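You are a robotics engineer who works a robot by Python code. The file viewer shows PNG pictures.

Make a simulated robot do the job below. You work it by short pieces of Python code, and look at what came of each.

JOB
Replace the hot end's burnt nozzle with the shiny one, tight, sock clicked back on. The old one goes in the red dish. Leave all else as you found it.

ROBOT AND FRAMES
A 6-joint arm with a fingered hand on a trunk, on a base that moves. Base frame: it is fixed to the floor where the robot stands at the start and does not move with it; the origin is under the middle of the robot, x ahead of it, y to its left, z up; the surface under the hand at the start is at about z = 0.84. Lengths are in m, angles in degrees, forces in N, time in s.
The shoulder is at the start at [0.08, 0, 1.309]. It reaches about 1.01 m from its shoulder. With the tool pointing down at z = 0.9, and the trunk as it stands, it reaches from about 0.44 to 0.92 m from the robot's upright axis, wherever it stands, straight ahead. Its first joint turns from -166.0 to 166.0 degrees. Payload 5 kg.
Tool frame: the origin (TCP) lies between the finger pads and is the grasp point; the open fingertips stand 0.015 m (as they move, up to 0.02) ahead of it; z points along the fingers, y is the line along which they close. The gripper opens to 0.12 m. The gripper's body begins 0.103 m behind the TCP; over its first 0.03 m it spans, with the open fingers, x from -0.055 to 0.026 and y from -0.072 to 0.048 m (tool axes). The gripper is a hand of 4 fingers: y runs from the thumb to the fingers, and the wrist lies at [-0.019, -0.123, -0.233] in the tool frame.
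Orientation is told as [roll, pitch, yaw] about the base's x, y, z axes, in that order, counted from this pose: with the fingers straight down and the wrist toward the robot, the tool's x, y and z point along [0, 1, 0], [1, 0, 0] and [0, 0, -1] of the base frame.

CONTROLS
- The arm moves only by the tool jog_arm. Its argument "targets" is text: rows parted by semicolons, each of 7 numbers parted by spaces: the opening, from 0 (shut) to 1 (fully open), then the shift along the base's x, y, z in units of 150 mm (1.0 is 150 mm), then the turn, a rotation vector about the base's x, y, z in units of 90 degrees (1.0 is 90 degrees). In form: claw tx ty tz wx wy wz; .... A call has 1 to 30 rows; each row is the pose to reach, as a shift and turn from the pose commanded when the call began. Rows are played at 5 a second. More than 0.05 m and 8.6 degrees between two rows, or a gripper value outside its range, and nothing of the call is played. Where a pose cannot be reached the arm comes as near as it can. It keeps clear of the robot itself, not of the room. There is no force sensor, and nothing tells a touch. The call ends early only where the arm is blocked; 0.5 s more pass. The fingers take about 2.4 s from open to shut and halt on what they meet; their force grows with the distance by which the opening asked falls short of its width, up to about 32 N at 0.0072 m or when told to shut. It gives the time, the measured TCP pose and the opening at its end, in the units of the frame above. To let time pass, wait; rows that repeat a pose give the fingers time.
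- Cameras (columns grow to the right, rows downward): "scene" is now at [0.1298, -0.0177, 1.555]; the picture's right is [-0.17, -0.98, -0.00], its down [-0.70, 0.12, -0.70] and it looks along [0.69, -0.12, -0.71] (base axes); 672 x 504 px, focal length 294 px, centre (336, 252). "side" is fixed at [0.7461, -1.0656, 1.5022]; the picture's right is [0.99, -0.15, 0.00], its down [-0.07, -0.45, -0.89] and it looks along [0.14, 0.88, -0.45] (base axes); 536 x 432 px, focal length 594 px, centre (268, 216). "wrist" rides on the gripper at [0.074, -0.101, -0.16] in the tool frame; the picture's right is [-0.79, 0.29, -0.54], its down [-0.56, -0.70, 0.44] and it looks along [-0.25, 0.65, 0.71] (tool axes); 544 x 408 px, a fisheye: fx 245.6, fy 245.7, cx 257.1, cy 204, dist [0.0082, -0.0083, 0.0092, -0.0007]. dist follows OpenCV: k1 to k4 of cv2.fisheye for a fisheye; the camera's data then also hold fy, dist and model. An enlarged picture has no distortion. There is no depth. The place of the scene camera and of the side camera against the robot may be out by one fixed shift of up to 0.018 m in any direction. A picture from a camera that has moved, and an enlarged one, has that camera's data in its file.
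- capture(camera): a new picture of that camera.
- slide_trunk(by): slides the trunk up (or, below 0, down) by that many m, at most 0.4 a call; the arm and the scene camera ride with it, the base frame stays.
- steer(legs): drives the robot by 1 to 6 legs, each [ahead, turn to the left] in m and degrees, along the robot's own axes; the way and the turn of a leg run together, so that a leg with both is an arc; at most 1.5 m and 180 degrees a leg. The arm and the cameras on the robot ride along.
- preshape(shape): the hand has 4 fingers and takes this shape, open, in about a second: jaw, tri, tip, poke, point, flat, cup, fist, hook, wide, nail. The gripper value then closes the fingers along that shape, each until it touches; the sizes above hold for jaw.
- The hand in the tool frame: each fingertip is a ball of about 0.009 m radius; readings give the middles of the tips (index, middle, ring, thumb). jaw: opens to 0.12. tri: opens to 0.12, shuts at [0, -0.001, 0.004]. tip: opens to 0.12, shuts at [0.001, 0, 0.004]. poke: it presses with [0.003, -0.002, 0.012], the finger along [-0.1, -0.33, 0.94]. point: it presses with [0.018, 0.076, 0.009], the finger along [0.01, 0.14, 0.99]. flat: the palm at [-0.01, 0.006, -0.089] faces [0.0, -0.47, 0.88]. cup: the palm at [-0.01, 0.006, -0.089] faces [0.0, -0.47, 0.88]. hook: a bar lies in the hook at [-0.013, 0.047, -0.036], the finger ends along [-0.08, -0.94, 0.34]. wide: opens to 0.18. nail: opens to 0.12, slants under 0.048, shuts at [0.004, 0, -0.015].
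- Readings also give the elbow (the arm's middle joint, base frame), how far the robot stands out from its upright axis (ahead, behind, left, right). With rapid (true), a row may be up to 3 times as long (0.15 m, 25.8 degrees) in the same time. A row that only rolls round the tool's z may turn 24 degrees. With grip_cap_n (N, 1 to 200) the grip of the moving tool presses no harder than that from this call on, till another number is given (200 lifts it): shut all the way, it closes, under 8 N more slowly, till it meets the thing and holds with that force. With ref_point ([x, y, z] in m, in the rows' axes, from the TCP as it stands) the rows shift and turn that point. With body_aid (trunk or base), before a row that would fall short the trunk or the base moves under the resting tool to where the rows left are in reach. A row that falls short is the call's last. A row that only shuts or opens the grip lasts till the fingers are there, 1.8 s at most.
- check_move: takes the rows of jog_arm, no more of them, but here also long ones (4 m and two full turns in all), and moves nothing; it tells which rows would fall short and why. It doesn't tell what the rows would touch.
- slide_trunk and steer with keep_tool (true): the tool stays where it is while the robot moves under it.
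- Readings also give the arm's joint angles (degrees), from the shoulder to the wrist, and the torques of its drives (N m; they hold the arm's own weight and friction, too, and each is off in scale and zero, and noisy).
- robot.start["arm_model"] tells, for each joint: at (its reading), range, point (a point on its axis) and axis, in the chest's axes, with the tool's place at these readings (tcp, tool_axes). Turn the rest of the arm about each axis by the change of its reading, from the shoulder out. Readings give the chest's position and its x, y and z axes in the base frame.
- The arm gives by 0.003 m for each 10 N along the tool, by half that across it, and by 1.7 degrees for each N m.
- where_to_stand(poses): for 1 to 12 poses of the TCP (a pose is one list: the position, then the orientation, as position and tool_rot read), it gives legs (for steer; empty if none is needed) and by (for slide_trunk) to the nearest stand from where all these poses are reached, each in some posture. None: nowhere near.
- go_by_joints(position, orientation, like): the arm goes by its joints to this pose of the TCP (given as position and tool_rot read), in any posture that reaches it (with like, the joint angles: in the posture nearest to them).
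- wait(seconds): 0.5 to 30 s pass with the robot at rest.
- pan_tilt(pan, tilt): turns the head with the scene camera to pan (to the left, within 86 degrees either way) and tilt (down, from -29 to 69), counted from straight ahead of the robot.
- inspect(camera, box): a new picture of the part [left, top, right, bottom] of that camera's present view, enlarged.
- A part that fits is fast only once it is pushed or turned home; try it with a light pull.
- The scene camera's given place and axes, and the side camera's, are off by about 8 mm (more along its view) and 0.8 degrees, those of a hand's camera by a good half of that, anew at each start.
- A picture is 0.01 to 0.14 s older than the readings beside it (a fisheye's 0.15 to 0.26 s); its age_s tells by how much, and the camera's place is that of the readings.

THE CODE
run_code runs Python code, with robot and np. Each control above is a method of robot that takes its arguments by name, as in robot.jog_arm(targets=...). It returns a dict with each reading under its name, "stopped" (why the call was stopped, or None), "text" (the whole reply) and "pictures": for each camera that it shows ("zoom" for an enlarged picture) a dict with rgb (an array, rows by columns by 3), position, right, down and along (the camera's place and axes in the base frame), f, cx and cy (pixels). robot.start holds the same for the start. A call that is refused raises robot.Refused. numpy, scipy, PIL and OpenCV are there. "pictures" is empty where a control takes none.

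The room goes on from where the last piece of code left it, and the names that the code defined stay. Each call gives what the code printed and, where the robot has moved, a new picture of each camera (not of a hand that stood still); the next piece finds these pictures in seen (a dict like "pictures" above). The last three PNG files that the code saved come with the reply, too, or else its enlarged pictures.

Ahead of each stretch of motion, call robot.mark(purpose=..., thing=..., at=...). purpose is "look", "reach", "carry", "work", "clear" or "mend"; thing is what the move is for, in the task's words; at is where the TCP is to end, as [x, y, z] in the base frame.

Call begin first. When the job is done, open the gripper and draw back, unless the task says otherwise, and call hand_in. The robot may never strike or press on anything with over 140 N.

Request:
begin()

```text
The code runs in /workdir/runs/start0.
time_s: 0.0
position: [0.6646, -0.2616, 1.1042]
tool_rot: [-0.1, 0.0, 0.0]
width: 0.1195
shape: jaw
fingertips: [[0.0084, 0.0677, 0.0033], [-0.0141, 0.0686, 0.0055], [-0.0359, 0.0684, -0.0001], [-0.0002, -0.0697, 0.0026]]
joint angles: [31.3, 48.4, 0.0, 100.1, 20.0, -114.4, -17.3]
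joint torques: [0.7, 26.24, -0.47, 8.15, 0.51, 1.43, 0.26]
elbow: [0.3603, -0.17, 1.0667]
trunk travel left (down, up): [-0.588, 0.252]
robot x, y, heading: [-0.0008, -0.0016, 0.0]
stands out: [0.757, 0.296, 0.338, 0.338]
chest position: [-0.0001, 0.0007, 1.3086]
chest axes: [[1.0, 0.0, -0.0001], [0.0, 1.0, 0.0001], [0.0001, -0.0001, 1.0]]
head pan, tilt: [-10.0, 45.2]
at 0 s; pictures: scene, wrist, side
```

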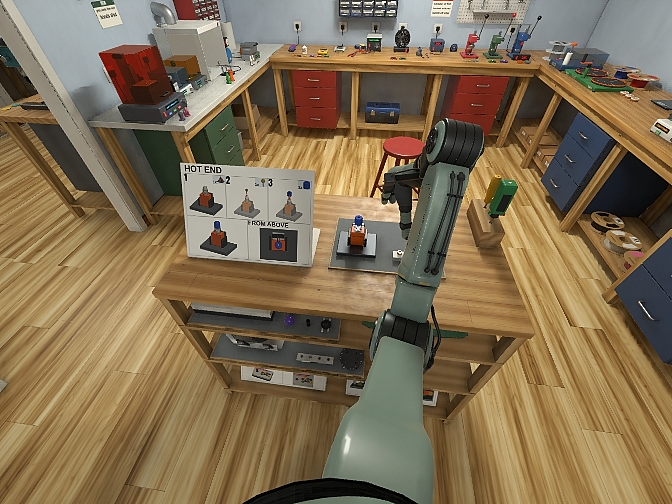

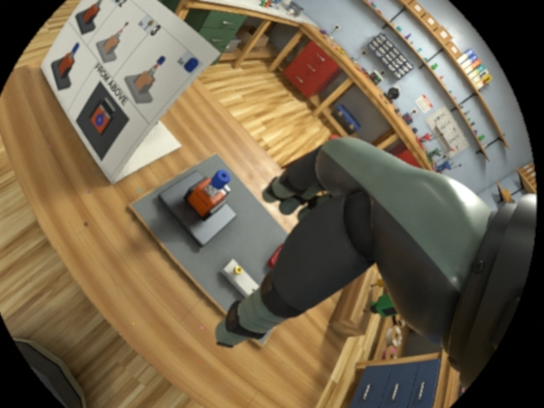

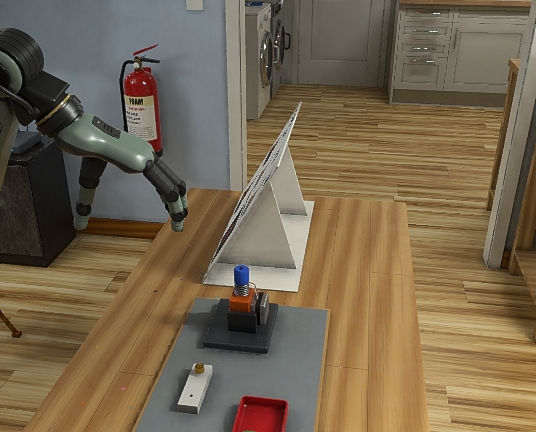

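```python
from PIL import Image
import numpy as np
print(robot.start.keys())
def save(p,name,scale=1):
    im=Image.fromarray(p['rgb'])
    if scale!=1: im=im.resize((int(im.width*scale),int(im.height*scale)),Image.LANCZOS)
    im.save(name)
r=robot.inspect(camera='scene',box=[175,155,325,275]); save(r['pictures']['zoom'],'a.png'); print(r['text'])
r=robot.inspect(camera='scene',box=[320,195,420,280]); save(r['pictures']['zoom'],'b.png')
r=robot.inspect(camera='scene',box=[440,160,540,260]); save(r['pictures']['zoom'],'c.png')
print(robot.start['arm_model'])
```

```text
dict_keys(['stopped', 'text', 'time_s', 'position', 'tool_rot', 'width', 'shape', 'fingertips', 'joint angles', 'joint torques', 'elbow', 'trunk travel left (down, up)', 'robot x, y, heading', 'stands out', 'chest position', 'chest axes', 'head pan, tilt', 'pictures', 'arm_model'])
4.20 times; it has an f, cx and cy of its own
{'at': [31.27, 48.44, 0.0, 100.07, 20.04, -114.36, -17.32], 'range': [[-164.0, 164.0], [-66.0, 124.0], [0.0, 0.0], [2.0, 147.0], [-164.0, 164.0], [-115.0, 115.0], [-172.0, 172.0]], 'point': [[0.0799, 0.0002, 0.1051], [0.0799, 0.0001, 0.0001], [0.158, -0.0473, -0.0809], [0.3622, -0.1713, -0.241], [0.439, -0.218, -0.1684], [0.5421, -0.2806, 0.0287], [0.5843, -0.2806, -0.0272]], 'axis': [[0.0001, -0.0001, -1.0], [-0.5191, -0.8547, 0.0], [0.0, 0.0, 0.0], [-0.5191, -0.8547, 0.0], [0.4463, -0.271, 0.8529], [-0.2379, -0.9547, -0.1789], [0.6019, -0.0004, -0.7986]], 'slides': [False, False, False, False, False, False, False], 'tcp': [0.6651, -0.2612, -0.2043], 'tool_axes': [[0.0002, 1.0, -0.0003], [1.0, -0.0002, 0.0001], [0.0001, -0.0003, -1.0]]}
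at 0 s; pictures: a.png, b.png, c.png
```

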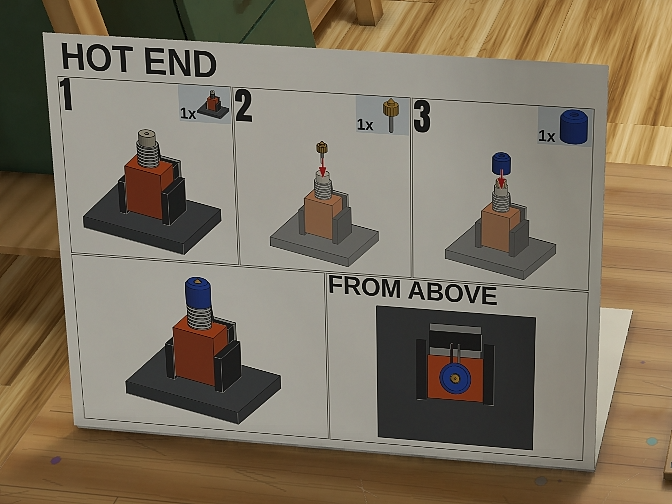

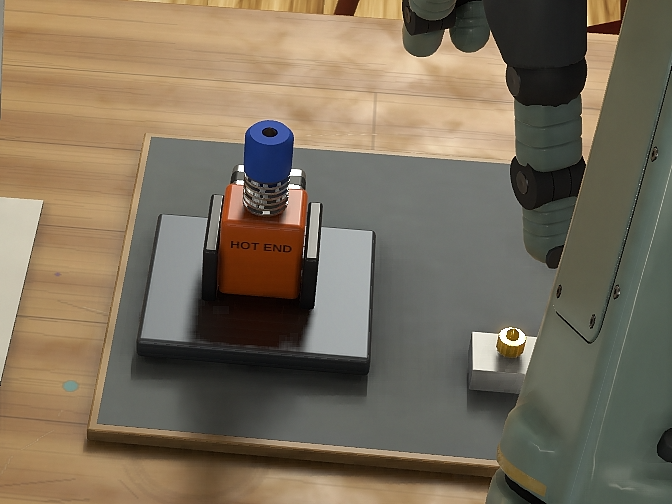

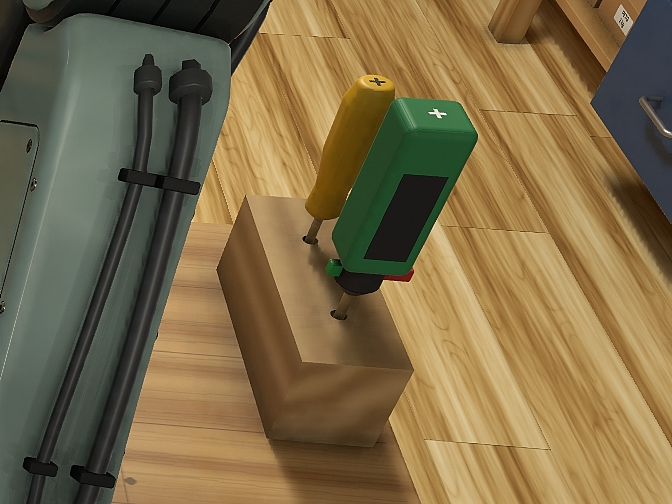

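```python
r=robot.inspect(camera='side',box=[195,255,295,360]); save(r['pictures']['zoom'],'a.png'); Z1=r['pictures']['zoom']
r=robot.inspect(camera='side',box=[165,345,305,432]); save(r['pictures']['zoom'],'b.png'); Z2=r['pictures']['zoom']
r=robot.inspect(camera='scene',box=[225,168,315,228]); save(r['pictures']['zoom'],'c.png')
for k,v in Z1.items():
    if k!='rgb': print(k,v)
for c,p in robot.start['pictures'].items():
    print(c,{k:v for k,v in p.items() if k!='rgb'})
```

```text
position [ 0.7461 -1.0656  1.5022]
right [ 0.9883 -0.1525  0.    ]
down [-0.0691 -0.4482 -0.8912]
along [ 0.1359  0.8808 -0.4535]
f 2441.6
cx 362.6
cy -160.5
age_s 0.077
scene {'position': array([ 0.1298, -0.0177,  1.555 ]), 'right': array([-1.734e-01, -9.848e-01, -1.000e-04]), 'down': array([-0.699 ,  0.1232, -0.7044]), 'along': array([ 0.6938, -0.1221, -0.7098]), 'f': 293.5, 'cx': 336.0, 'cy': 252.0, 'age_s': 0.079}
wrist {'position': array([ 0.5636, -0.1883,  1.2639]), 'right': array([ 0.2873, -0.789 ,  0.5432]), 'down': array([-0.6995, -0.5601, -0.4437]), 'along': array([ 0.6542, -0.2525, -0.7129]), 'f': 245.6, 'cx': 257.1, 'cy': 204.0, 'fy': 245.7, 'dist': array([ 0.0082, -0.0083,  0.0092, -0.0007]), 'model': 'fisheye', 'age_s': 0.171}
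side {'position': array([ 0.7461, -1.0656,  1.5022]), 'right': array([ 0.9883, -0.1525,  0.    ]), 'down': array([-0.0691, -0.4482, -0.8912]), 'along': array([ 0.1359,  0.8808, -0.4535]), 'f': 593.5, 'cx': 268.0, 'cy': 216.0, 'age_s': 0.077}
at 0 s; pictures: a.png, b.png, c.png
```

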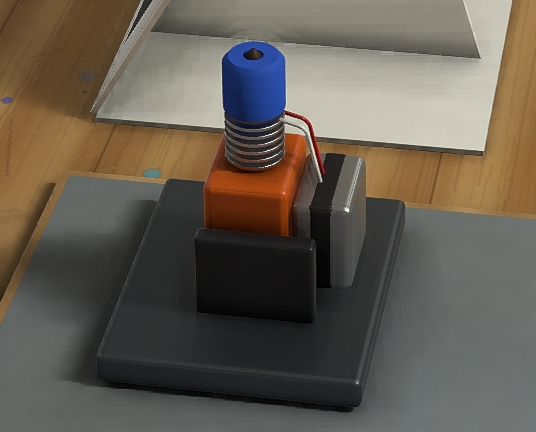

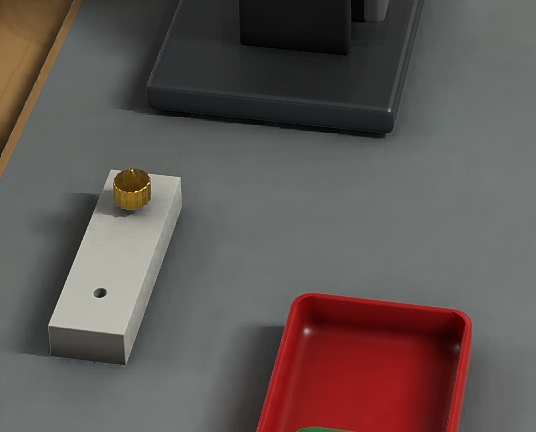

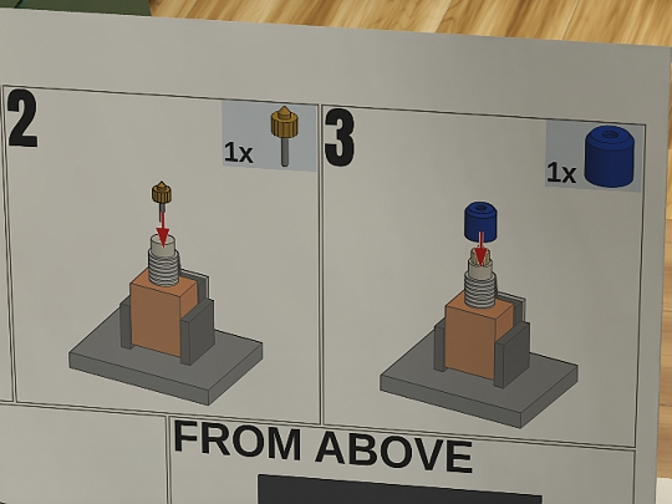

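```python
import cv2
def ray(p,u,v):
    if p.get('model')=='fisheye':
        K=np.array([[p['f'],0,p['cx']],[0,p['fy'],p['cy']],[0,0,1.]])
        xy=cv2.fisheye.undistortPoints(np.array([[[u,v]]],float),K,np.array(p['dist'],float))[0,0]
    else: xy=np.array([(u-p['cx'])/p['f'],(v-p['cy'])/p.get('fy',p['f'])])
    d=np.array(p['right'])*xy[0]+np.array(p['down'])*xy[1]+np.array(p['along'])
    return np.array(p['position'],float),d/np.linalg.norm(d)
def proj(p,X):
    d=np.array(X,float)-np.array(p['position']); c=np.array([d@p['right'],d@p['down'],d@p['along']])
    if p.get('model')=='fisheye':
        K=np.array([[p['f'],0,p['cx']],[0,p['fy'],p['cy']],[0,0,1.]])
        return cv2.fisheye.distortPoints(np.array([[[c[0]/c[2],c[1]/c[2]]]]),K,np.array(p['dist'],float))[0,0]
    return np.array([p['cx']+p['f']*c[0]/c[2],p['cy']+p.get('fy',p['f'])*c[1]/c[2]])
def tri(*rs):
    A=np.zeros((3,3));b=np.zeros(3)
    for o,d in rs:
        M=np.eye(3)-np.outer(d,d);A+=M;b+=M@o
    X=np.linalg.solve(A,b)
    return X,[float(np.linalg.norm(np.cross(X-o,d))) for o,d in rs]
def onz(p,u,v,z):
    o,d=ray(p,u,v); return o+d*(z-o[2])/d[2]
def zoom(cam,box,name=None):
    p=robot.inspect(camera=cam,box=[int(round(b)) for b in box])['pictures']['zoom']
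    if name: save(p,name)
    return p
np.set_printoptions(precision=4,suppress=True)
A=zoom('scene',[330,205,414,268],'a.png')
B=zoom('wrist',[150,150,290,255],'b.png')
C=zoom('wrist',[200,225,320,315],'c.png')
print({k:v for k,v in B.items() if k!='rgb'})
```

```text
{'position': array([ 0.5636, -0.1883,  1.2639]), 'right': array([ 0.2873, -0.789 ,  0.5432]), 'down': array([-0.6995, -0.5601, -0.4437]), 'along': array([ 0.6542, -0.2525, -0.7129]), 'f': 891.0, 'cx': 421.8, 'cy': 277.8, 'age_s': 0.171}
at 0 s; pictures: a.png, b.png, c.png
```

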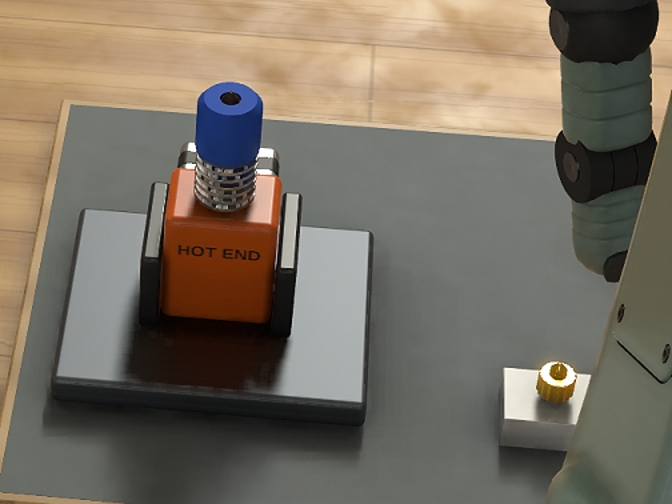

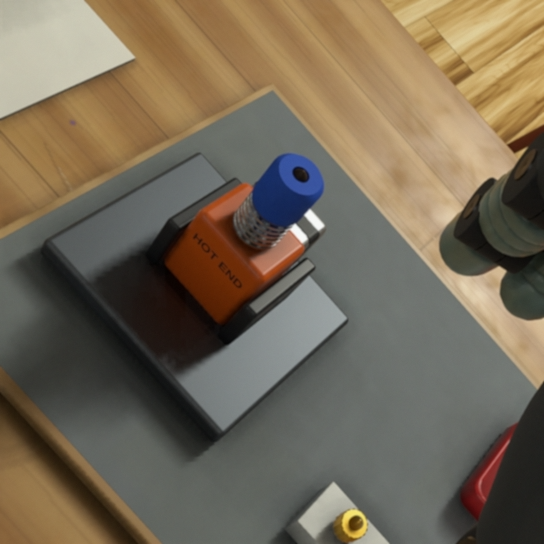

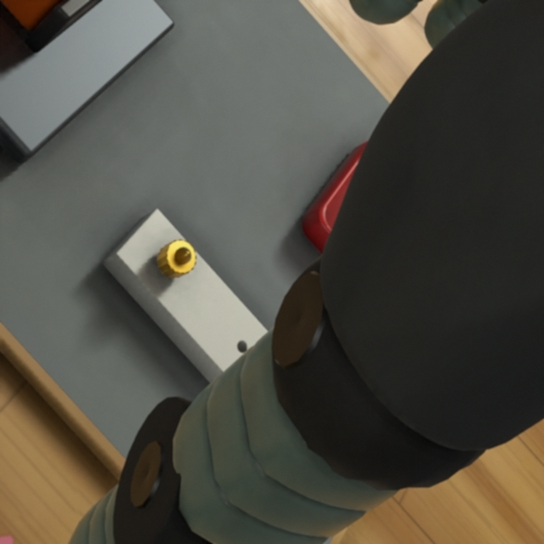

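```python
pts={'sock':[(A,230,98),(B,301,174),(Z1,253,54)],
'new':[(A,557,375),(C,179,257),(Z2,132,179)],
'pl_nl':[(A,54,380),(B,47,243),(Z1,167,181)],
'pl_nr':[(A,365,403),(B,219,432),(Z1,98,355)],
'pl_fr':[(A,373,233),(B,347,319),(Z1,361,381)],
'pl_fl':[(A,82,210),(B,199,153),(Z1,404,203)],
'blk_fl':[(A,504,368),(C,158,209),(Z2,181,177)],
'blk_nl':[(A,504,419),(C,116,253),(Z2,110,171)],
'hole':[(C,242,346),(Z2,100,293)],
'mat_fl':[(A,63,100),(B,273,85)],
}
for k,v in pts.items():
    rs=[ray(*a) for a in v]
    X,e=tri(*rs); print(k,X,np.round(e,4), [np.round(tri(rs[i],rs[j])[0],4) for i in range(len(rs)) for j in range(i)])
D=zoom('side',[60,140,210,250],'a.png')
E=zoom('scene',[375,160,435,250],'b.png')
S0=robot.start
from scipy.spatial.transform import Rotation as Rot
R0=np.array([[0,1,0],[1,0,0],[0,0,-1.]]).T
def Rtool(rpy): return Rot.from_euler('xyz',rpy,degrees=True).as_matrix()@R0
def tips(r): return np.array(r['position'])+np.array(r['fingertips'])@Rtool(r['tool_rot']).T
for t in tips(S0): print(t,proj(D,t),proj(E,t),proj(S0['pictures']['wrist'],t))
```

```text
sock [ 0.8347 -0.218   0.9743] [0.0036 0.0031 0.0044] [array([ 0.8529, -0.2207,  0.9602]), array([ 0.8339, -0.2161,  0.9728]), array([ 0.8333, -0.2207,  0.9751])]
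new [ 0.7539 -0.3396  0.8779] [0.0027 0.0023 0.0045] [array([ 0.7565, -0.3393,  0.8778]), array([ 0.7527, -0.339 ,  0.8772]), array([ 0.753 , -0.341 ,  0.8778])]
pl_nl [ 0.8027 -0.1423  0.8624] [0.0036 0.0044 0.0051] [array([ 0.8164, -0.142 ,  0.8487]), array([ 0.8009, -0.1401,  0.8609]), array([ 0.8013, -0.146 ,  0.8649])]
pl_nr [ 0.7647 -0.2628  0.8642] [0.0023 0.0032 0.0053] [array([ 0.77  , -0.2631,  0.861 ]), array([ 0.763 , -0.2628,  0.8637]), array([ 0.764 , -0.2637,  0.8638])]
pl_fr [ 0.8671 -0.2956  0.8637] [0.0025 0.003  0.0039] [array([ 0.8804, -0.2993,  0.8517]), array([ 0.8662, -0.2944,  0.8621]), array([ 0.8663, -0.2976,  0.8647])]
pl_fl [ 0.9063 -0.1739  0.8618] [0.0041 0.0046 0.005 ] [array([ 0.931 , -0.1752,  0.8402]), array([ 0.9052, -0.1713,  0.8596]), array([ 0.9044, -0.1778,  0.8643])]
blk_fl [ 0.7743 -0.3262  0.8648] [0.0029 0.0031 0.0047] [array([ 0.7801, -0.3275,  0.8605]), array([ 0.773 , -0.3251,  0.8636]), array([ 0.7735, -0.3281,  0.8654])]
blk_nl [ 0.7461 -0.317   0.8643] [0.0029 0.0032 0.0054] [array([ 0.7513, -0.3176,  0.8611]), array([ 0.7444, -0.3162,  0.8635]), array([ 0.7452, -0.3185,  0.8644])]
hole [ 0.7381 -0.3895  0.8648] [0.0039 0.0039] [array([ 0.7381, -0.3895,  0.8648])]
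mat_fl [ 1.0512 -0.1878  0.8089] [0.0004 0.0004] [array([ 1.0512, -0.1878,  0.8089])]
[ 0.7323 -0.2532  1.1009] [417.6881 277.9548] [222.0686 236.7788] [268.3362 194.5837]
[ 0.7332 -0.2757  1.0987] [421.1872 306.5722] [267.0711 234.5522] [284.3798 207.5237]
[ 0.733  -0.2975  1.1044] [420.7347 318.7611] [313.4073 220.1509] [303.4322 216.9471]
[ 0.5949 -0.2618  1.1016] [ 79.6027 308.5708] [339.081  427.9303] [226.8243 334.5838]
at 0 s; pictures: a.png, b.png
```

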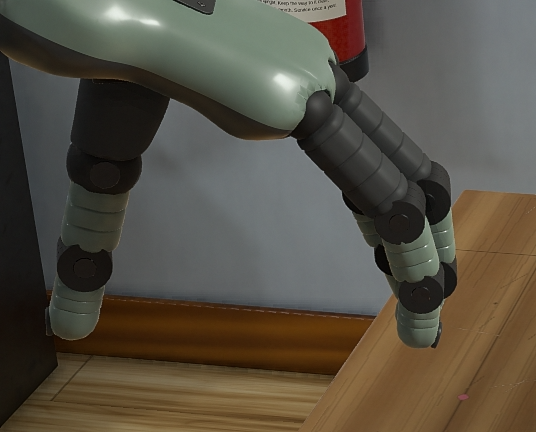

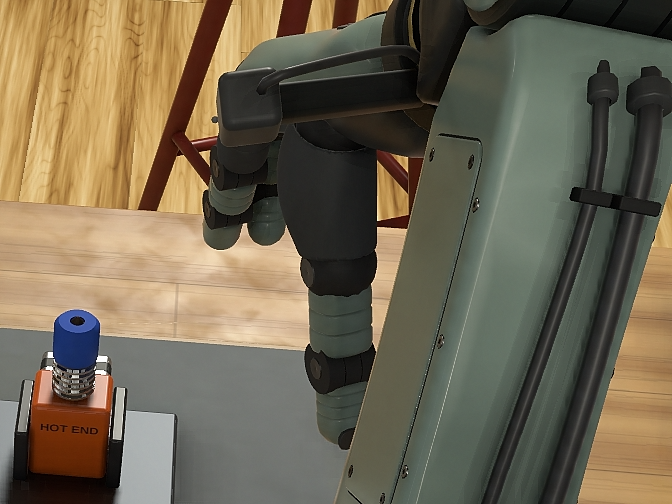

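```python
AM=robot.start['arm_model']
q0=np.array(AM['at']); PT=np.array(AM['point']); AX=np.array(AM['axis']); RG=np.array(AM['range'])
J=[0,1,3,4,5,6]
def fk(q,full=False):
    R=np.eye(3);t=np.zeros(3);ps=[];axs=[]
    for j in J:
        a=AX[j]/np.linalg.norm(AX[j])
        ps.append(R@PT[j]+t);axs.append(R@a)
        Rj=Rot.from_rotvec(a*np.radians(q[j]-q0[j])).as_matrix()
        t=t+R@(PT[j]-Rj@PT[j]);R=R@Rj
    p=R@np.array(AM['tcp'])+t; Rt=R@np.array(AM['tool_axes']).T
    return (p,Rt,ps,axs) if full else (p,Rt)
def ik(p,Rt,q,lim=True,it=40):
    q=np.array(q,float)
    for i in range(it):
        pc,Rc,ps,axs=fk(q,True)
        e=np.r_[p-pc,0.3*Rot.from_matrix(Rt@Rc.T).as_rotvec()]
        if np.linalg.norm(e)<1e-5: break
        Jm=np.array([np.r_[np.cross(a,pc-o),0.3*a] for o,a in zip(ps,axs)]).T
        dq=np.linalg.solve(Jm.T@Jm+1e-5*np.eye(6),Jm.T@e)
        m=np.abs(dq).max()
        if m>0.3: dq*=0.3/m
        q[J]+=np.degrees(dq)
        if lim: q=np.clip(q,RG[:,0],RG[:,1])
    return q,np.linalg.norm(e)
def yawrange(P,chest,verbose=False,y0=0):
    out={}
    qs,e=ik(np.array(P)-chest,Rtool([0,0,y0]),q0,lim=False)
    for s in (1,-1):
        q=qs.copy()
        for y in range(y0,y0+s*300,s*10):
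            q,e=ik(np.array(P)-chest,Rtool([0,0,y]),q,lim=False)
            ok=e<1e-3 and np.all(q>=RG[:,0]-1e-6) and np.all(q<=RG[:,1]+1e-6)
            out[y]=(ok,q.copy())
            if e>1e-3: break
    if verbose:
        for y in sorted(out): print(y,out[y][0],np.round(out[y][1][J]))
    return [y for y in sorted(out) if out[y][0]]
for dx in (0,0.1,0.2):
  for h in (1.2,1.309,1.4,1.5,1.55):
    ys=yawrange([0.834,-0.218,0.965],np.array([dx,0,h]))
    print(dx,h,(ys[0],ys[-1],len(ys)) if ys else None)
yawrange([0.834,-0.218,0.965],np.array([0,0,1.309]),True)
F=zoom('scene',[255,172,285,195],'a.png')
G=zoom('side',[175,355,225,395],'b.png')
```

```text
0 1.2 (-90, 40, 14)
0 1.309 (-90, 40, 14)
0 1.4 (-80, 30, 12)
0 1.5 (-60, 10, 8)
0 1.55 None
0.1 1.2 (-80, 60, 15)
0.1 1.309 (-110, 80, 20)
0.1 1.4 (-120, 70, 20)
0.1 1.5 (-110, 50, 17)
0.1 1.55 (-100, 40, 15)
0.2 1.2 None
0.2 1.309 (-80, 40, 13)
0.2 1.4 (-100, 70, 18)
0.2 1.5 (-160, 100, 27)
0.2 1.55 (-140, 80, 23)
-100 False [  7.  72.  20. -36. -94.  91.]
-90 True [  7.  72.  20. -37. -88.  83.]
-80 True [  8.  63.  40. -35. -90.  68.]
-70 True [  9.  58.  50. -32. -88.  56.]
-60 True [ 10.  55.  56. -27. -86.  45.]
-50 True [ 12.  53.  61. -22. -84.  35.]
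-40 True [ 13.  51.  64. -16. -82.  24.]
-30 True [ 15.  51.  66.  -9. -81.  13.]
-20 True [ 17.  51.  66.  -2. -80.   3.]
-10 True [ 19.  51.  64.   5. -79.  -8.]
0 True [ 21.  53.  61.  12. -79. -19.]
10 True [ 22.  55.  56.  19. -80. -30.]
20 True [ 23.  59.  49.  25. -80. -41.]
30 True [ 24.  63.  39.  30. -80. -53.]
40 True [ 25.  73.  19.  34. -77. -68.]
50 False [ 25.  73.  19.  35. -83. -77.]
at 0 s; pictures: a.png, b.png
```

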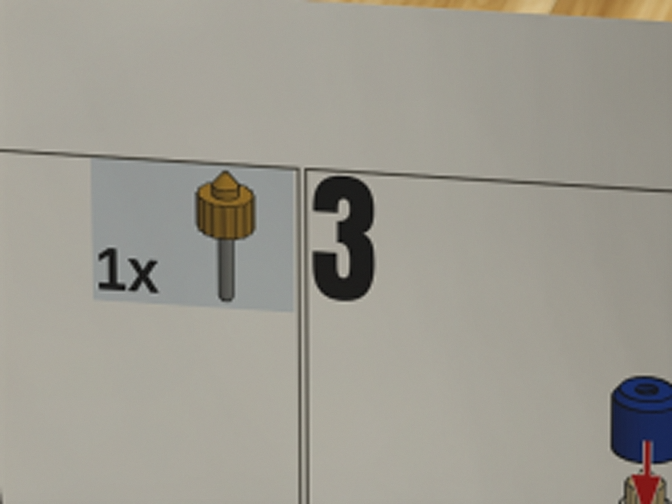

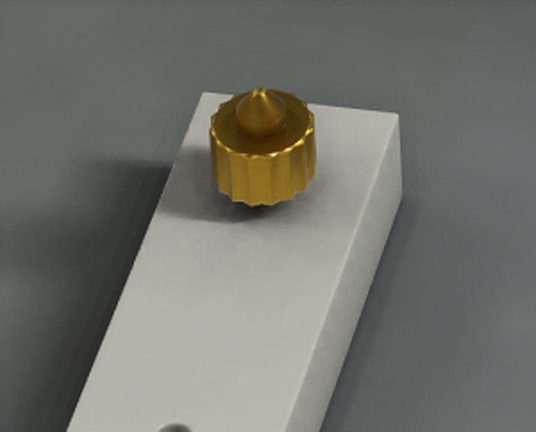

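```python
SC=S0['pictures']['scene'];SD=S0['pictures']['side'];WR=S0['pictures']['wrist']
print('table',[onz(SC,u,v,0.84) for u,v in [(154,289),(533,336),(497,203),(200,195)]])
print('card top right',tri(ray(SC,314,170),ray(WR,221,54)),tri(ray(SC,314,170),ray(SD,274,168)),tri(ray(SC,180,163),ray(SD,301,102)))
print('card bottom right',onz(SC,311,266,0.84),onz(SD,204,281,0.84),onz(SD,298,291,0.84))
print('dish',[onz(Z2,u,v,0.865) for u,v in [(298,293),(472,310),(257,432),(460,432)]])
print('green top',[onz(SC,505,182,z) for z in (1.0,1.05,1.1)], 'blockbottom',onz(SC,482,248,0.84),onz(SC,498,248,0.84))
def rng(P,chest,m=4):
    qs,e=ik(np.array(P)-chest,Rtool([0,0,-20]),q0,lim=False); res=[]
    for s in (-1,1):
        q=qs.copy();last=None
        for y in range(-20,-20+s*200,s*10):
            q,e=ik(np.array(P)-chest,Rtool([0,0,y]),q,lim=False,it=15)
            ok=e<1e-3 and np.all(q[J]>=RG[J,0]+m) and np.all(q[J]<=RG[J,1]-m) and q[3]>20
            if not ok: break
            last=y
        res.append(last)
    return res
for dx in (0.12,0.15,0.18,0.21):
    print(dx,[(h,rng([0.834,-0.218,0.965],np.array([dx,0,h]))) for h in (1.35,1.4,1.45,1.5,1.55)])
H=zoom('scene',[300,280,480,420],'a.png')
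```

```text
table [array([0.7684, 0.4337, 0.84  ]), array([ 0.4258, -0.6043,  0.84  ]), array([ 0.9934, -0.8421,  0.84  ]), array([1.2653, 0.3695, 0.84  ])]
card top right (array([ 0.9446, -0.0925,  1.0923]), [0.0005668342397949897, 0.0005668342397945846]) (array([ 0.9105, -0.0915,  1.1031]), [0.007166238251780312, 0.00716623825178021]) (array([1.0411, 0.3145, 1.0986]), [0.0030516910699571634, 0.0030516910699575606])
card bottom right [ 0.7792 -0.0488  0.84  ] [ 0.7722 -0.0465  0.84  ] [ 0.9533 -0.1106  0.84  ]
dish [array([ 0.8105, -0.4036,  0.865 ]), array([ 0.8755, -0.4227,  0.865 ]), array([ 0.7879, -0.4702,  0.865 ]), array([ 0.8602, -0.4813,  0.865 ])]
green top [array([ 0.9089, -0.7537,  1.    ]), array([ 0.8387, -0.6874,  1.05  ]), array([ 0.7685, -0.6211,  1.1   ])] blockbottom [ 0.7599 -0.6443  0.84  ] [ 0.7502 -0.6991  0.84  ]
0.12 [(1.35, [-100, 80]), (1.4, [-130, 80]), (1.45, [-120, 70]), (1.5, [-110, 60]), (1.55, [-100, 50])]
0.15 [(1.35, [-90, 60]), (1.4, [-100, 90]), (1.45, [-140, 80]), (1.5, [-130, 70]), (1.55, [-120, 60])]
0.18 [(1.35, [-80, 50]), (1.4, [-100, 70]), (1.45, [-110, 100]), (1.5, [-150, 90]), (1.55, [-130, 70])]
0.21 [(1.35, [-80, 40]), (1.4, [-90, 60]), (1.45, [-100, 70]), (1.5, [-120, 100]), (1.55, [-150, 90])]
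at 0 s; pictures: a.png
```

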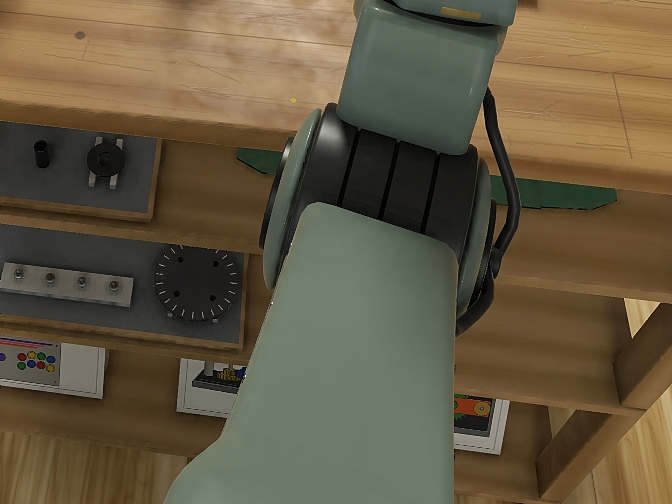

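```python
save(WR,'a.png',2)
for uv in [(14,339),(30,341),(45,350),(65,372),(80,394),(85,407)]:
    print(uv,[onz(WR,*uv,z)[:2] for z in (0.05,0.15,0.25,0.35)])
print([onz(WR,u,v,0.84) for u,v in [(0,165),(50,265),(120,345),(190,400)]])
print(onz(SC,231,392,0),onz(SC,449,421,0))
print(robot.where_to_stand(poses=[[0.834,-0.218,0.965,0,0,y] for y in (-80,-40,0,50,100)]))
```

```text
(14, 339) [array([0.2459, 0.1565]), array([0.2721, 0.1281]), array([0.2983, 0.0997]), array([0.3244, 0.0713])]
(30, 341) [array([0.2871, 0.0883]), array([0.3098, 0.0656]), array([0.3326, 0.0428]), array([0.3554, 0.02  ])]
(45, 350) [array([0.2951, 0.0109]), array([ 0.3172, -0.0055]), array([ 0.3393, -0.0219]), array([ 0.3615, -0.0383])]
(65, 372) [array([ 0.2594, -0.1094]), array([ 0.2845, -0.1159]), array([ 0.3095, -0.1224]), array([ 0.3346, -0.1289])]
(80, 394) [array([ 0.2023, -0.2075]), array([ 0.2321, -0.2059]), array([ 0.2619, -0.2043]), array([ 0.2916, -0.2027])]
(85, 407) [array([ 0.1558, -0.2497]), array([ 0.1894, -0.2446]), array([ 0.223 , -0.2396]), array([ 0.2566, -0.2345])]
[array([0.6587, 0.1574, 0.84  ]), array([ 0.5888, -0.0561,  0.84  ]), array([ 0.5444, -0.2181,  0.84  ]), array([ 0.5061, -0.3601,  0.84  ])]
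[0.7579 0.412  0.    ] [ 0.4428 -0.6176  0.    ]
{'stopped': None, 'text': 'legs: [[0.0, -33.7], [0.2704, 0.0], [0.0, 33.7]]\nby: 0.2', 'legs': [[0.0, -33.7], [0.2704, 0.0], [0.0, 33.7]], 'by': 0.2, 'pictures': {}}
at 0 s; pictures: scene, wrist, side, a.png
```

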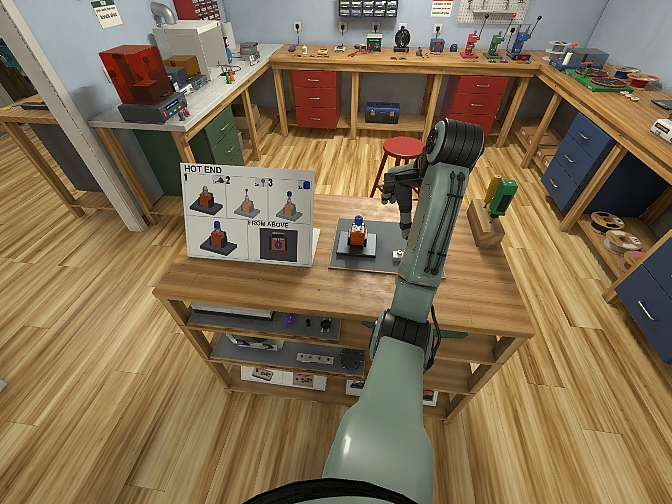

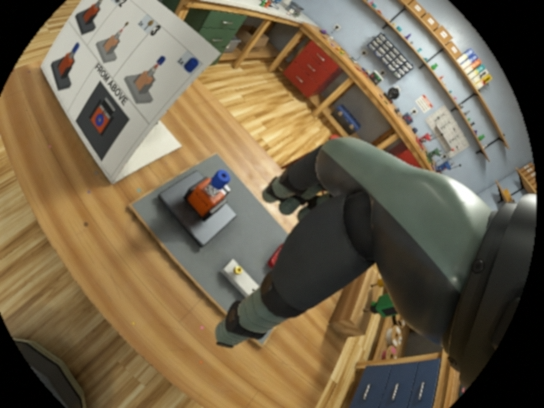

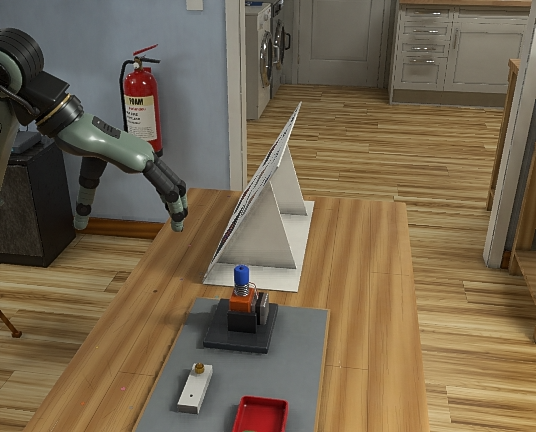

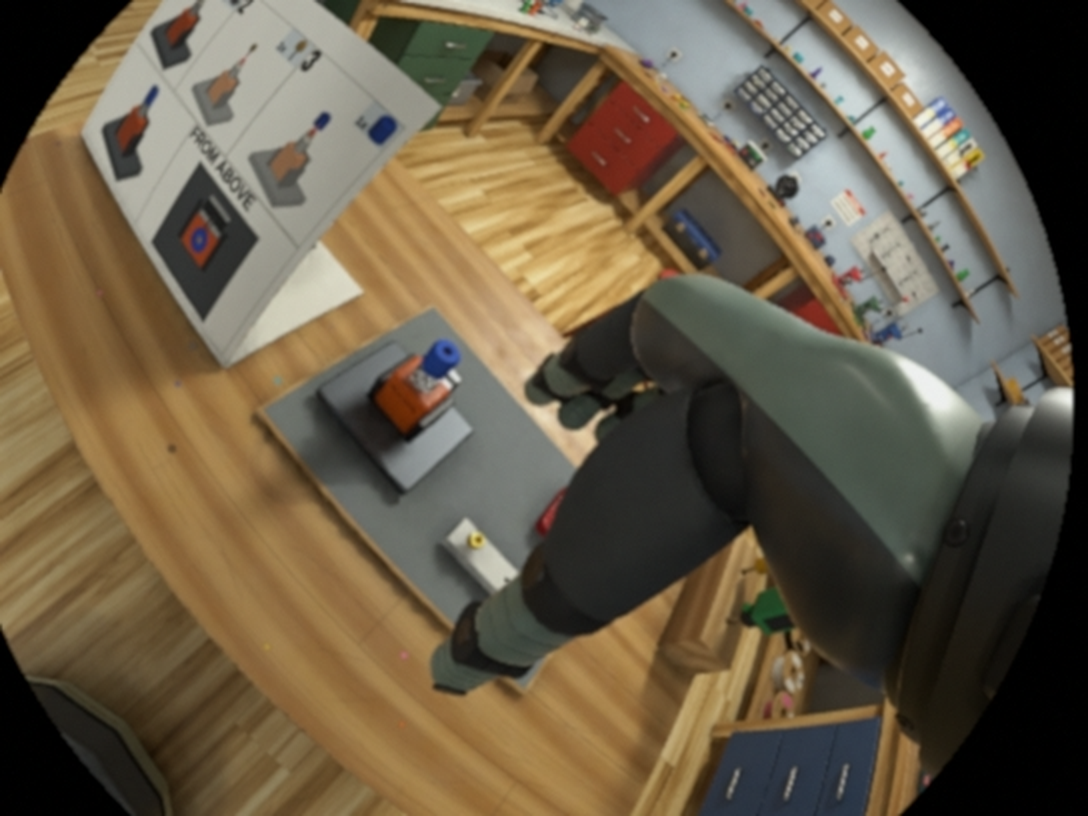

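```python
robot.mark(purpose='reach',thing='sock',at=[0.834,-0.26,1.104])
r=robot.slide_trunk(by=0.13,keep_tool=True); print(r['text'])
r=robot.steer(legs=[[0.175,0]]); print(r['text'])
r=robot.preshape(shape='tri'); print(r['text'])
```

```text
time_s: 2.6
position: [0.6659, -0.262, 1.1016]
tool_rot: [-0.1, 0.0, 0.0]
width: 0.1196
shape: jaw
fingertips: [[0.0084, 0.0677, 0.0033], [-0.0141, 0.0686, 0.0055], [-0.0359, 0.0684, -0.0001], [-0.0002, -0.0697, 0.0026]]
joint angles: [31.3, 35.6, 0.0, 98.0, 18.5, -100.3, -22.5]
joint torques: [-0.14, 24.43, -0.22, 9.95, 0.69, 1.27, 0.24]
elbow: [0.3087, -0.1406, 1.1285]
trunk travel left (down, up): [-0.718, 0.122]
robot x, y, heading: [-0.0008, -0.0016, 0.0]
stands out: [0.757, 0.296, 0.338, 0.338]
chest position: [-0.0001, -0.0008, 1.4383]
chest axes: [[1.0, 0.0, 0.0], [0.0, 1.0, 0.0001], [0.0, -0.0001, 1.0]]
head pan, tilt: [-10.0, 45.2]
time_s: 4.7
position: [0.8402, -0.261, 1.1035]
tool_rot: [-0.1, 0.0, 0.0]
width: 0.1196
shape: jaw
fingertips: [[0.0084, 0.0677, 0.0033], [-0.0141, 0.0686, 0.0055], [-0.0359, 0.0684, -0.0001], [-0.0002, -0.0697, 0.0026]]
joint angles: [31.3, 35.6, 0.0, 98.1, 18.5, -100.4, -22.4]
joint torques: [0.73, 23.99, -1.05, 10.47, 0.57, 1.33, 0.23]
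elbow: [0.4864, -0.1376, 1.132]
trunk travel left (down, up): [-0.718, 0.122]
robot x, y, heading: [0.174, 0.0013, -0.0]
stands out: [0.756, 0.296, 0.338, 0.338]
chest position: [0.1753, -0.0008, 1.439]
chest axes: [[1.0, 0.0, 0.0008], [0.0, 1.0, 0.0001], [-0.0008, -0.0001, 1.0]]
head pan, tilt: [-10.0, 45.2]
time_s: 5.6
position: [0.8423, -0.2622, 1.1032]
tool_rot: [-0.1, 0.0, 0.0]
width: 0.1185
shape: tri
fingertips: [[0.0102, 0.0679, 0.0037], [-0.0106, 0.0688, 0.0052], [-0.0328, -0.0078, -0.0615], [0.0002, -0.0697, 0.002]]
joint angles: [31.3, 35.6, 0.0, 98.1, 18.5, -100.4, -22.4]
joint torques: [0.15, 23.73, -0.65, 8.97, 0.73, 1.35, 0.16]
elbow: [0.4864, -0.1376, 1.132]
trunk travel left (down, up): [-0.718, 0.122]
robot x, y, heading: [0.174, 0.0013, -0.0]
stands out: [0.757, 0.296, 0.338, 0.338]
chest position: [0.1769, 0.0, 1.4377]
chest axes: [[1.0, 0.0, -0.0002], [0.0, 1.0, 0.0001], [0.0002, -0.0001, 1.0]]
head pan, tilt: [-10.0, 45.2]
at 6 s; pictures: scene, wrist, side
```

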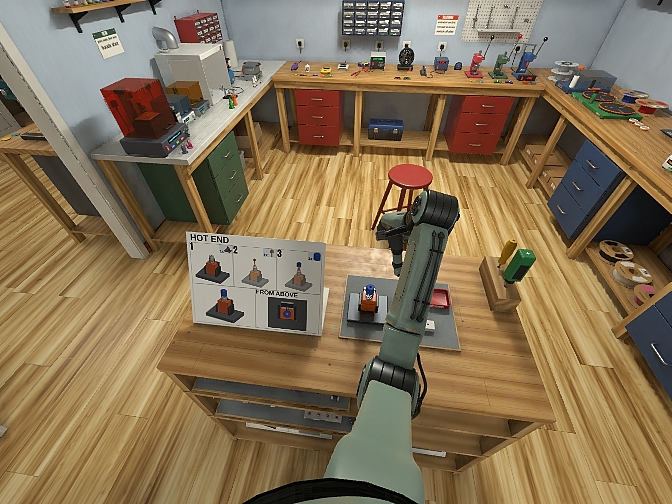

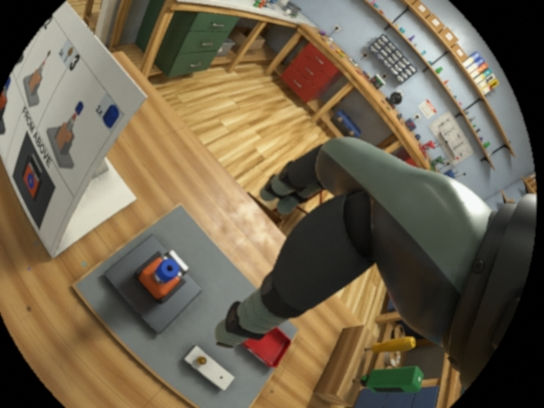

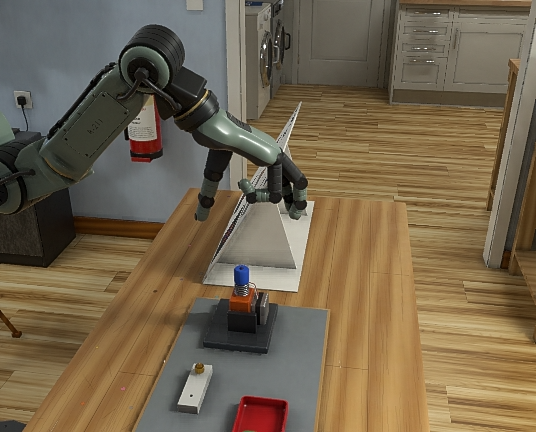

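```python
R1=r
A2=zoom('scene',[335,270,463,366],'a.png')
B2=zoom('wrist',[100,225,210,335],'b.png')
C2=zoom('wrist',[175,305,305,400],'c.png')
for p in (A2,B2,C2): print({k:v for k,v in p.items() if k!='rgb'})
print(np.array(r['position'])+Rtool(r['tool_rot'])@np.array([0.074,-0.101,-0.16]))
```

```text
{'position': array([ 0.3062, -0.0177,  1.6849]), 'right': array([-0.1734, -0.9848, -0.0001]), 'down': array([-0.6991,  0.1232, -0.7044]), 'along': array([ 0.6937, -0.1221, -0.7098]), 'f': 1540.9, 'cx': 5.2, 'cy': -94.5, 'age_s': 0.074}
{'position': array([ 0.7401, -0.1882,  1.2654]), 'right': array([ 0.2896, -0.7892,  0.5416]), 'down': array([-0.7007, -0.5603, -0.4417]), 'along': array([ 0.6521, -0.2516, -0.7153]), 'f': 845.6, 'cx': 708.4, 'cy': -60.2, 'age_s': 0.167}
{'position': array([ 0.7401, -0.1882,  1.2654]), 'right': array([ 0.2896, -0.7892,  0.5416]), 'down': array([-0.7007, -0.5603, -0.4417]), 'along': array([ 0.6521, -0.2516, -0.7153]), 'f': 774.1, 'cx': 347.6, 'cy': -312.0, 'age_s': 0.167}
[ 0.7413 -0.1879  1.2631]
at 6 s; pictures: a.png, b.png, c.png
```

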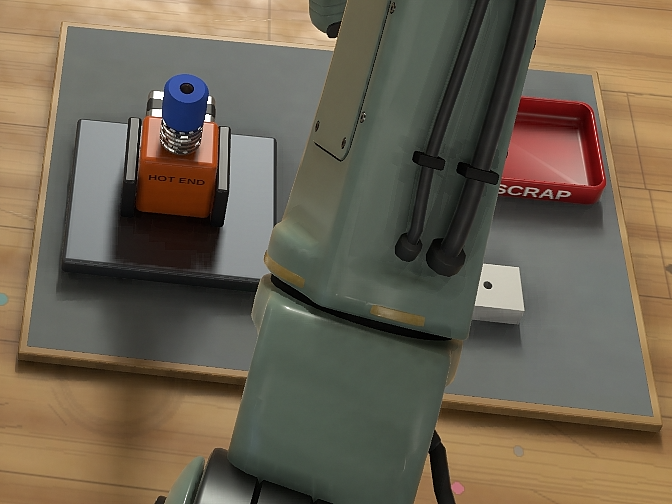

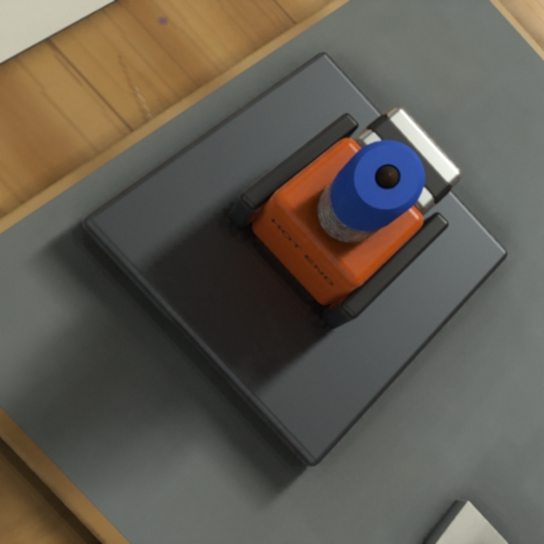

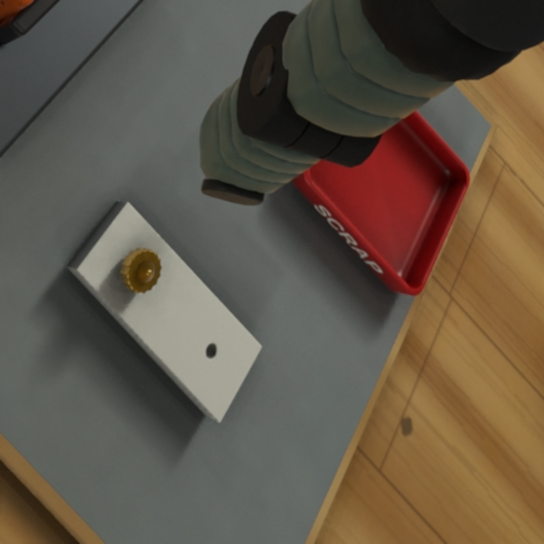

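```python
from scipy.optimize import least_squares
OBS=[] # (cam, viewid, pic, name, u, v, sigma px)
KNOWN={}
def add(cam,vid,p,sig=1.5,**k):
    for n,(u,v) in k.items(): OBS.append((cam,vid,p,n,u,v,sig))
add('scene',1,A,sock=(230,98),new=(557,375),pl_nl=(54,380),pl_nr=(365,403),pl_fr=(373,233),pl_fl=(82,210),blk_fl=(504,368),blk_nl=(504,419),mat_fl=(63,100),sig=2.5)
add('wrist',1,B,sock=(301,174),pl_nl=(47,243),pl_nr=(219,432),pl_fr=(347,319),pl_fl=(199,153),mat_fl=(273,85),sig=2)
add('wrist',1,C,new=(179,257),blk_fl=(158,209),blk_nl=(116,253),hole=(242,346),sig=2)
add('side',0,Z1,sock=(253,54),pl_nl=(167,181),pl_nr=(98,355),pl_fr=(361,381),pl_fl=(404,203),sig=2.5)
add('side',0,Z2,new=(132,179),blk_fl=(181,177),blk_nl=(110,171),hole=(100,293),blk_nr=(50,327),blk_fr=(125,334),sig=1.5)
add('scene',2,A2,sock=(186,88),pl_nl=(64,259),pl_fr=(276,138),pl_fl=(78,121),hole=(488,285),blk_fr=(520,266),blk_nr=(524,310),mat_fl=(61,21),sig=1.5)
add('wrist',2,B2,sock=(387,176),pl_nl=(85,222),pl_nr=(313,464),pl_fr=(506,254),pl_fl=(324,53),blk_fl=(467,501),sig=2)
add('wrist',2,C2,new=(144,270),blk_fl=(128,202),blk_nl=(76,268),blk_nr=(220,421),blk_fr=(262,347),hole=(211,351),sig=1.5)
T=tips(S0)
KNOWN.update(t0=T[0],t1=T[1],t2=T[2],t3=T[3])
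add('side',0,D,t3=(74,315),t2=(418,328),sig=4)
add('scene',1,E,t0=(222,231),t1=(267,227),t3=(339,423),sig=4)
def corr(p,x,xv=None):
    Rm=np.array([p['right'],p['down'],p['along']],float).T
    U,_,Vt=np.linalg.svd(Rm);Rm=U@Vt
    pos=np.array(p['position'])+Rm@x[:3]; Rm=Rm@Rot.from_rotvec(x[3:]).as_matrix()
    if xv is not None: pos=pos+xv[:3]; Rm=Rot.from_rotvec(xv[3:]).as_matrix()@Rm
    q=dict(p);q.update(position=pos,right=Rm[:,0],down=Rm[:,1],along=Rm[:,2]);return q
CAMS=['scene','side','wrist'];CS={'scene':(0.008,0.01),'side':(0.01,0.01),'wrist':(0.004,0.006)}
def BA(verbose=True):
    global CX,PX,VX
    names=sorted({o[3] for o in OBS if o[3] not in KNOWN}); views=sorted({(o[0],o[1]) for o in OBS if o[0]!='side'})
    X0=[tri(*[ray(o[2],o[4],o[5]) for o in OBS if o[3]==n])[0] for n in names]
    x0=np.r_[np.zeros(18+6*len(views)),np.ravel(X0)]
    def un(x):
        return ({c:x[6*i:6*i+6] for i,c in enumerate(CAMS)},{v:x[18+6*i:24+6*i] for i,v in enumerate(views)},dict(zip(names,x[18+6*len(views):].reshape(-1,3)),**KNOWN))
    def res(x):
        cx,vx,px=un(x);out=[];cache={}
        for c,vid,p,n,u,v,s in OBS:
            if id(p) not in cache: cache[id(p)]=corr(p,cx[c],vx.get((c,vid)))
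            out+=list((proj(cache[id(p)],px[n])-[u,v])/s)
        for c in CAMS: out+=list(cx[c][:3]/CS[c][0])+list(cx[c][3:]/CS[c][1])
        for v in views: out+=list(vx[v][:3]/0.0005)+list(vx[v][3:]/0.001)
        return np.array(out)
    s=least_squares(res,x0,x_scale=0.001,loss='soft_l1',f_scale=2)
    CX,VX,PX=un(s.x)
    cov=np.linalg.inv(s.jac.T@s.jac);sd=np.sqrt(np.diag(cov))[18+6*len(views):].reshape(-1,3)
    if verbose:
        print('rms',np.sqrt(np.mean(s.fun**2)))
        for c in CAMS: print(c,CX[c])
        for n,e in zip(names,sd): print(n,PX[n],e)
        for i,o in enumerate(OBS):
            if np.abs(s.fun[2*i:2*i+2]).max()>2: print('  bad',o[0],o[1],o[3],s.fun[2*i:2*i+2]*o[6])
BA()
def cc(cam,p): return corr(p,CX[cam])
Dd=zoom('scene',[420,275,462,320],'a.png')
Wt=zoom('wrist',[205,160,325,360],'b.png')
for t in tips(R1): print(proj(Wt,t),proj(cc('wrist',Wt),t))
```

```text
rms 0.3849566175011376
scene [-0.003   0.0031  0.0047  0.0023  0.0044  0.007 ]
side [-0.002   0.0006  0.0079  0.0047  0.0025 -0.0012]
wrist [-0.0012  0.0004 -0.0035 -0.0008 -0.0063 -0.0047]
blk_fl [ 0.7722 -0.3235  0.8665] [0.0017 0.0018 0.002 ]
blk_fr [ 0.745  -0.409   0.8673] [0.0017 0.0019 0.0021]
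blk_nl [ 0.7441 -0.3142  0.8658] [0.0017 0.0018 0.002 ]
blk_nr [ 0.7172 -0.4     0.8663] [0.0017 0.0019 0.0021]
hole [ 0.7368 -0.3854  0.8668] [0.0017 0.0019 0.002 ]
mat_fl [ 1.0057 -0.1826  0.8443] [0.0055 0.0025 0.0057]
new [ 0.752  -0.3371  0.8797] [0.0016 0.0018 0.0019]
pl_fl [ 0.9036 -0.172   0.8635] [0.002  0.002  0.0025]
pl_fr [ 0.8643 -0.2934  0.8656] [0.0019 0.002  0.0023]
pl_nl [ 0.8005 -0.1404  0.865 ] [0.0018 0.0019 0.0022]
pl_nr [ 0.7624 -0.2602  0.8661] [0.0017 0.0018 0.0021]
sock [ 0.8327 -0.2161  0.9752] [0.0015 0.0016 0.0017]
[271.6069  83.1622] [277.7036  82.2185]
[307.268 110.47 ] [312.7193 109.343 ]
[453.7975 243.9708] [456.888  240.3813]
[170.6515 441.2582] [178.6747 431.3081]
at 6 s; pictures: a.png, b.png
```

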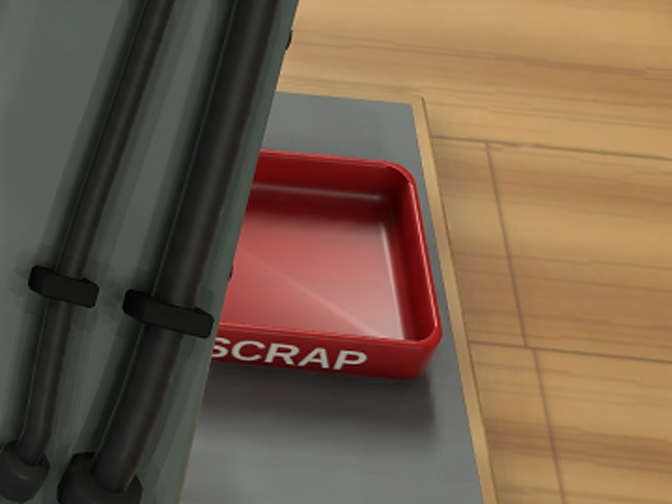

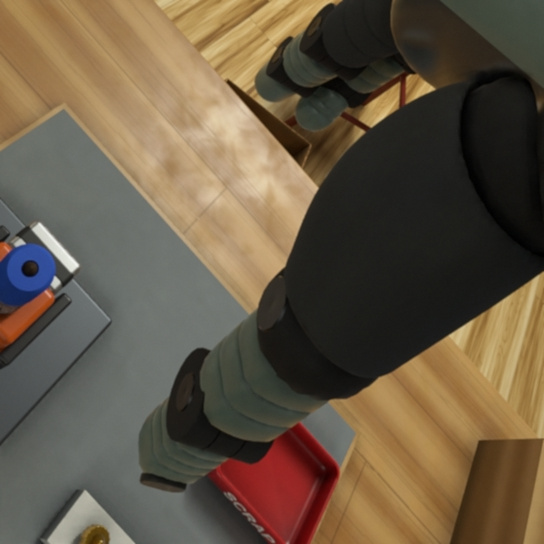

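```python
CP=np.array([0.8410,-0.2618,1.1038]); CY=0.0; CG=1.0; LOG=[]
def rows_for(wps):
    rows=[];p=CP.copy();y=CY;g=CG
    for (P,Y,G,n) in wps:
        P=p if P is None else np.array(P,float);Y=y if Y is None else Y;G=g if G is None else G
        for i in range(1,n+1):
            s=i/n; rows.append((g+(G-g)*s,p+(P-p)*s,y+(Y-y)*s))
        p,y,g=P,Y,G
    return rows
def fmt(rows):
    return '; '.join('%.4f %.5f %.5f %.5f 0 0 %.5f'%(g,*((p-CP)/0.15),(y-CY)/90) for g,p,y in rows)
def play(rows,**kw):
    global CP,CY,CG,r
    r=robot.jog_arm(targets=fmt(rows),**kw)
    if r['stopped']: print('STOPPED',r['stopped'],r['text'])
    CG,CP,CY=rows[-1][0],rows[-1][1].copy(),rows[-1][2]
    LOG.append((CP.copy(),CY,CG,r))
    print('t',r['time_s'],'cmd',CP,CY,round(CG,3),'| read',r['position'],r['tool_rot'],'w',r['width'],'d',np.array(r['position'])-CP)
    print('   tips',[r['fingertips'][i] for i in (0,1,3)],'tq',r['joint torques'],'q',r['joint angles'],'chest',r['chest position'])
    return r
def go(*wps,**kw): return play(rows_for(wps),**kw)
def look(cam,X,half,name=None):
    p=robot.capture(camera=cam)['pictures'][cam]; u,v=proj(cc(cam,p),X); Hh,W=p['rgb'].shape[:2]
    hv=half if cam=='wrist' else half*Hh/W
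    return zoom(cam,[max(0,u-half),max(0,v-hv),min(W,u+half),min(Hh,v+hv)],name)
HE=np.array([0.8327,-0.2161])
robot.mark(purpose='reach',thing='sock',at=[*HE,0.966])
go(([0.835,-0.228,1.05],0,0.65,3),([*HE,1.0],0,0.42,3))
W3=look('wrist',[*HE,0.975],45,'a.png');S3=look('side',[*HE,0.975],45,'b.png');N3=look('scene',[*HE,0.975],45,'c.png')
for t in tips(r): print(proj(cc('wrist',W3),t),proj(cc('side',S3),t),proj(cc('scene',N3),t))
print('sock',proj(cc('wrist',W3),PX['sock']),proj(cc('side',S3),PX['sock']),proj(cc('scene',N3),PX['sock']))
```

```text
t 7.3 cmd [ 0.8327 -0.2161  1.    ] 0.0 0.42 | read [0.8325, -0.2161, 1.0] [-0.1, 0.1, 0.0] w 0.0562 d [-0.0002  0.      0.    ]
   tips [[0.011, 0.0343, 0.0052], [-0.0109, 0.0363, 0.0049], [-0.0002, -0.0389, 0.0038]] tq [0.31, 21.97, -0.76, 10.41, 0.59, 1.37, 0.29] q [27.4, 24.4, 0.0, 98.0, 16.0, -88.7, -22.9] chest [0.1769, 0.0001, 1.4377]
[350.1419  16.4853] [384.6095 127.4091] [294.9245 161.2525]
[455.4619  77.3539] [403.1037 165.3769] [345.1188 149.7268]
[866.4016 249.926 ] [248.5279  -8.4968] [446.4183 108.2466]
[263.5962 468.2136] [127.9257 162.963 ] [369.9052 295.7165]
sock [276.8913 256.9785] [270.1262 216.3114] [338.5767 251.0979]
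at 7 s; pictures: scene, wrist, side, a.png, b.png, c.png
```

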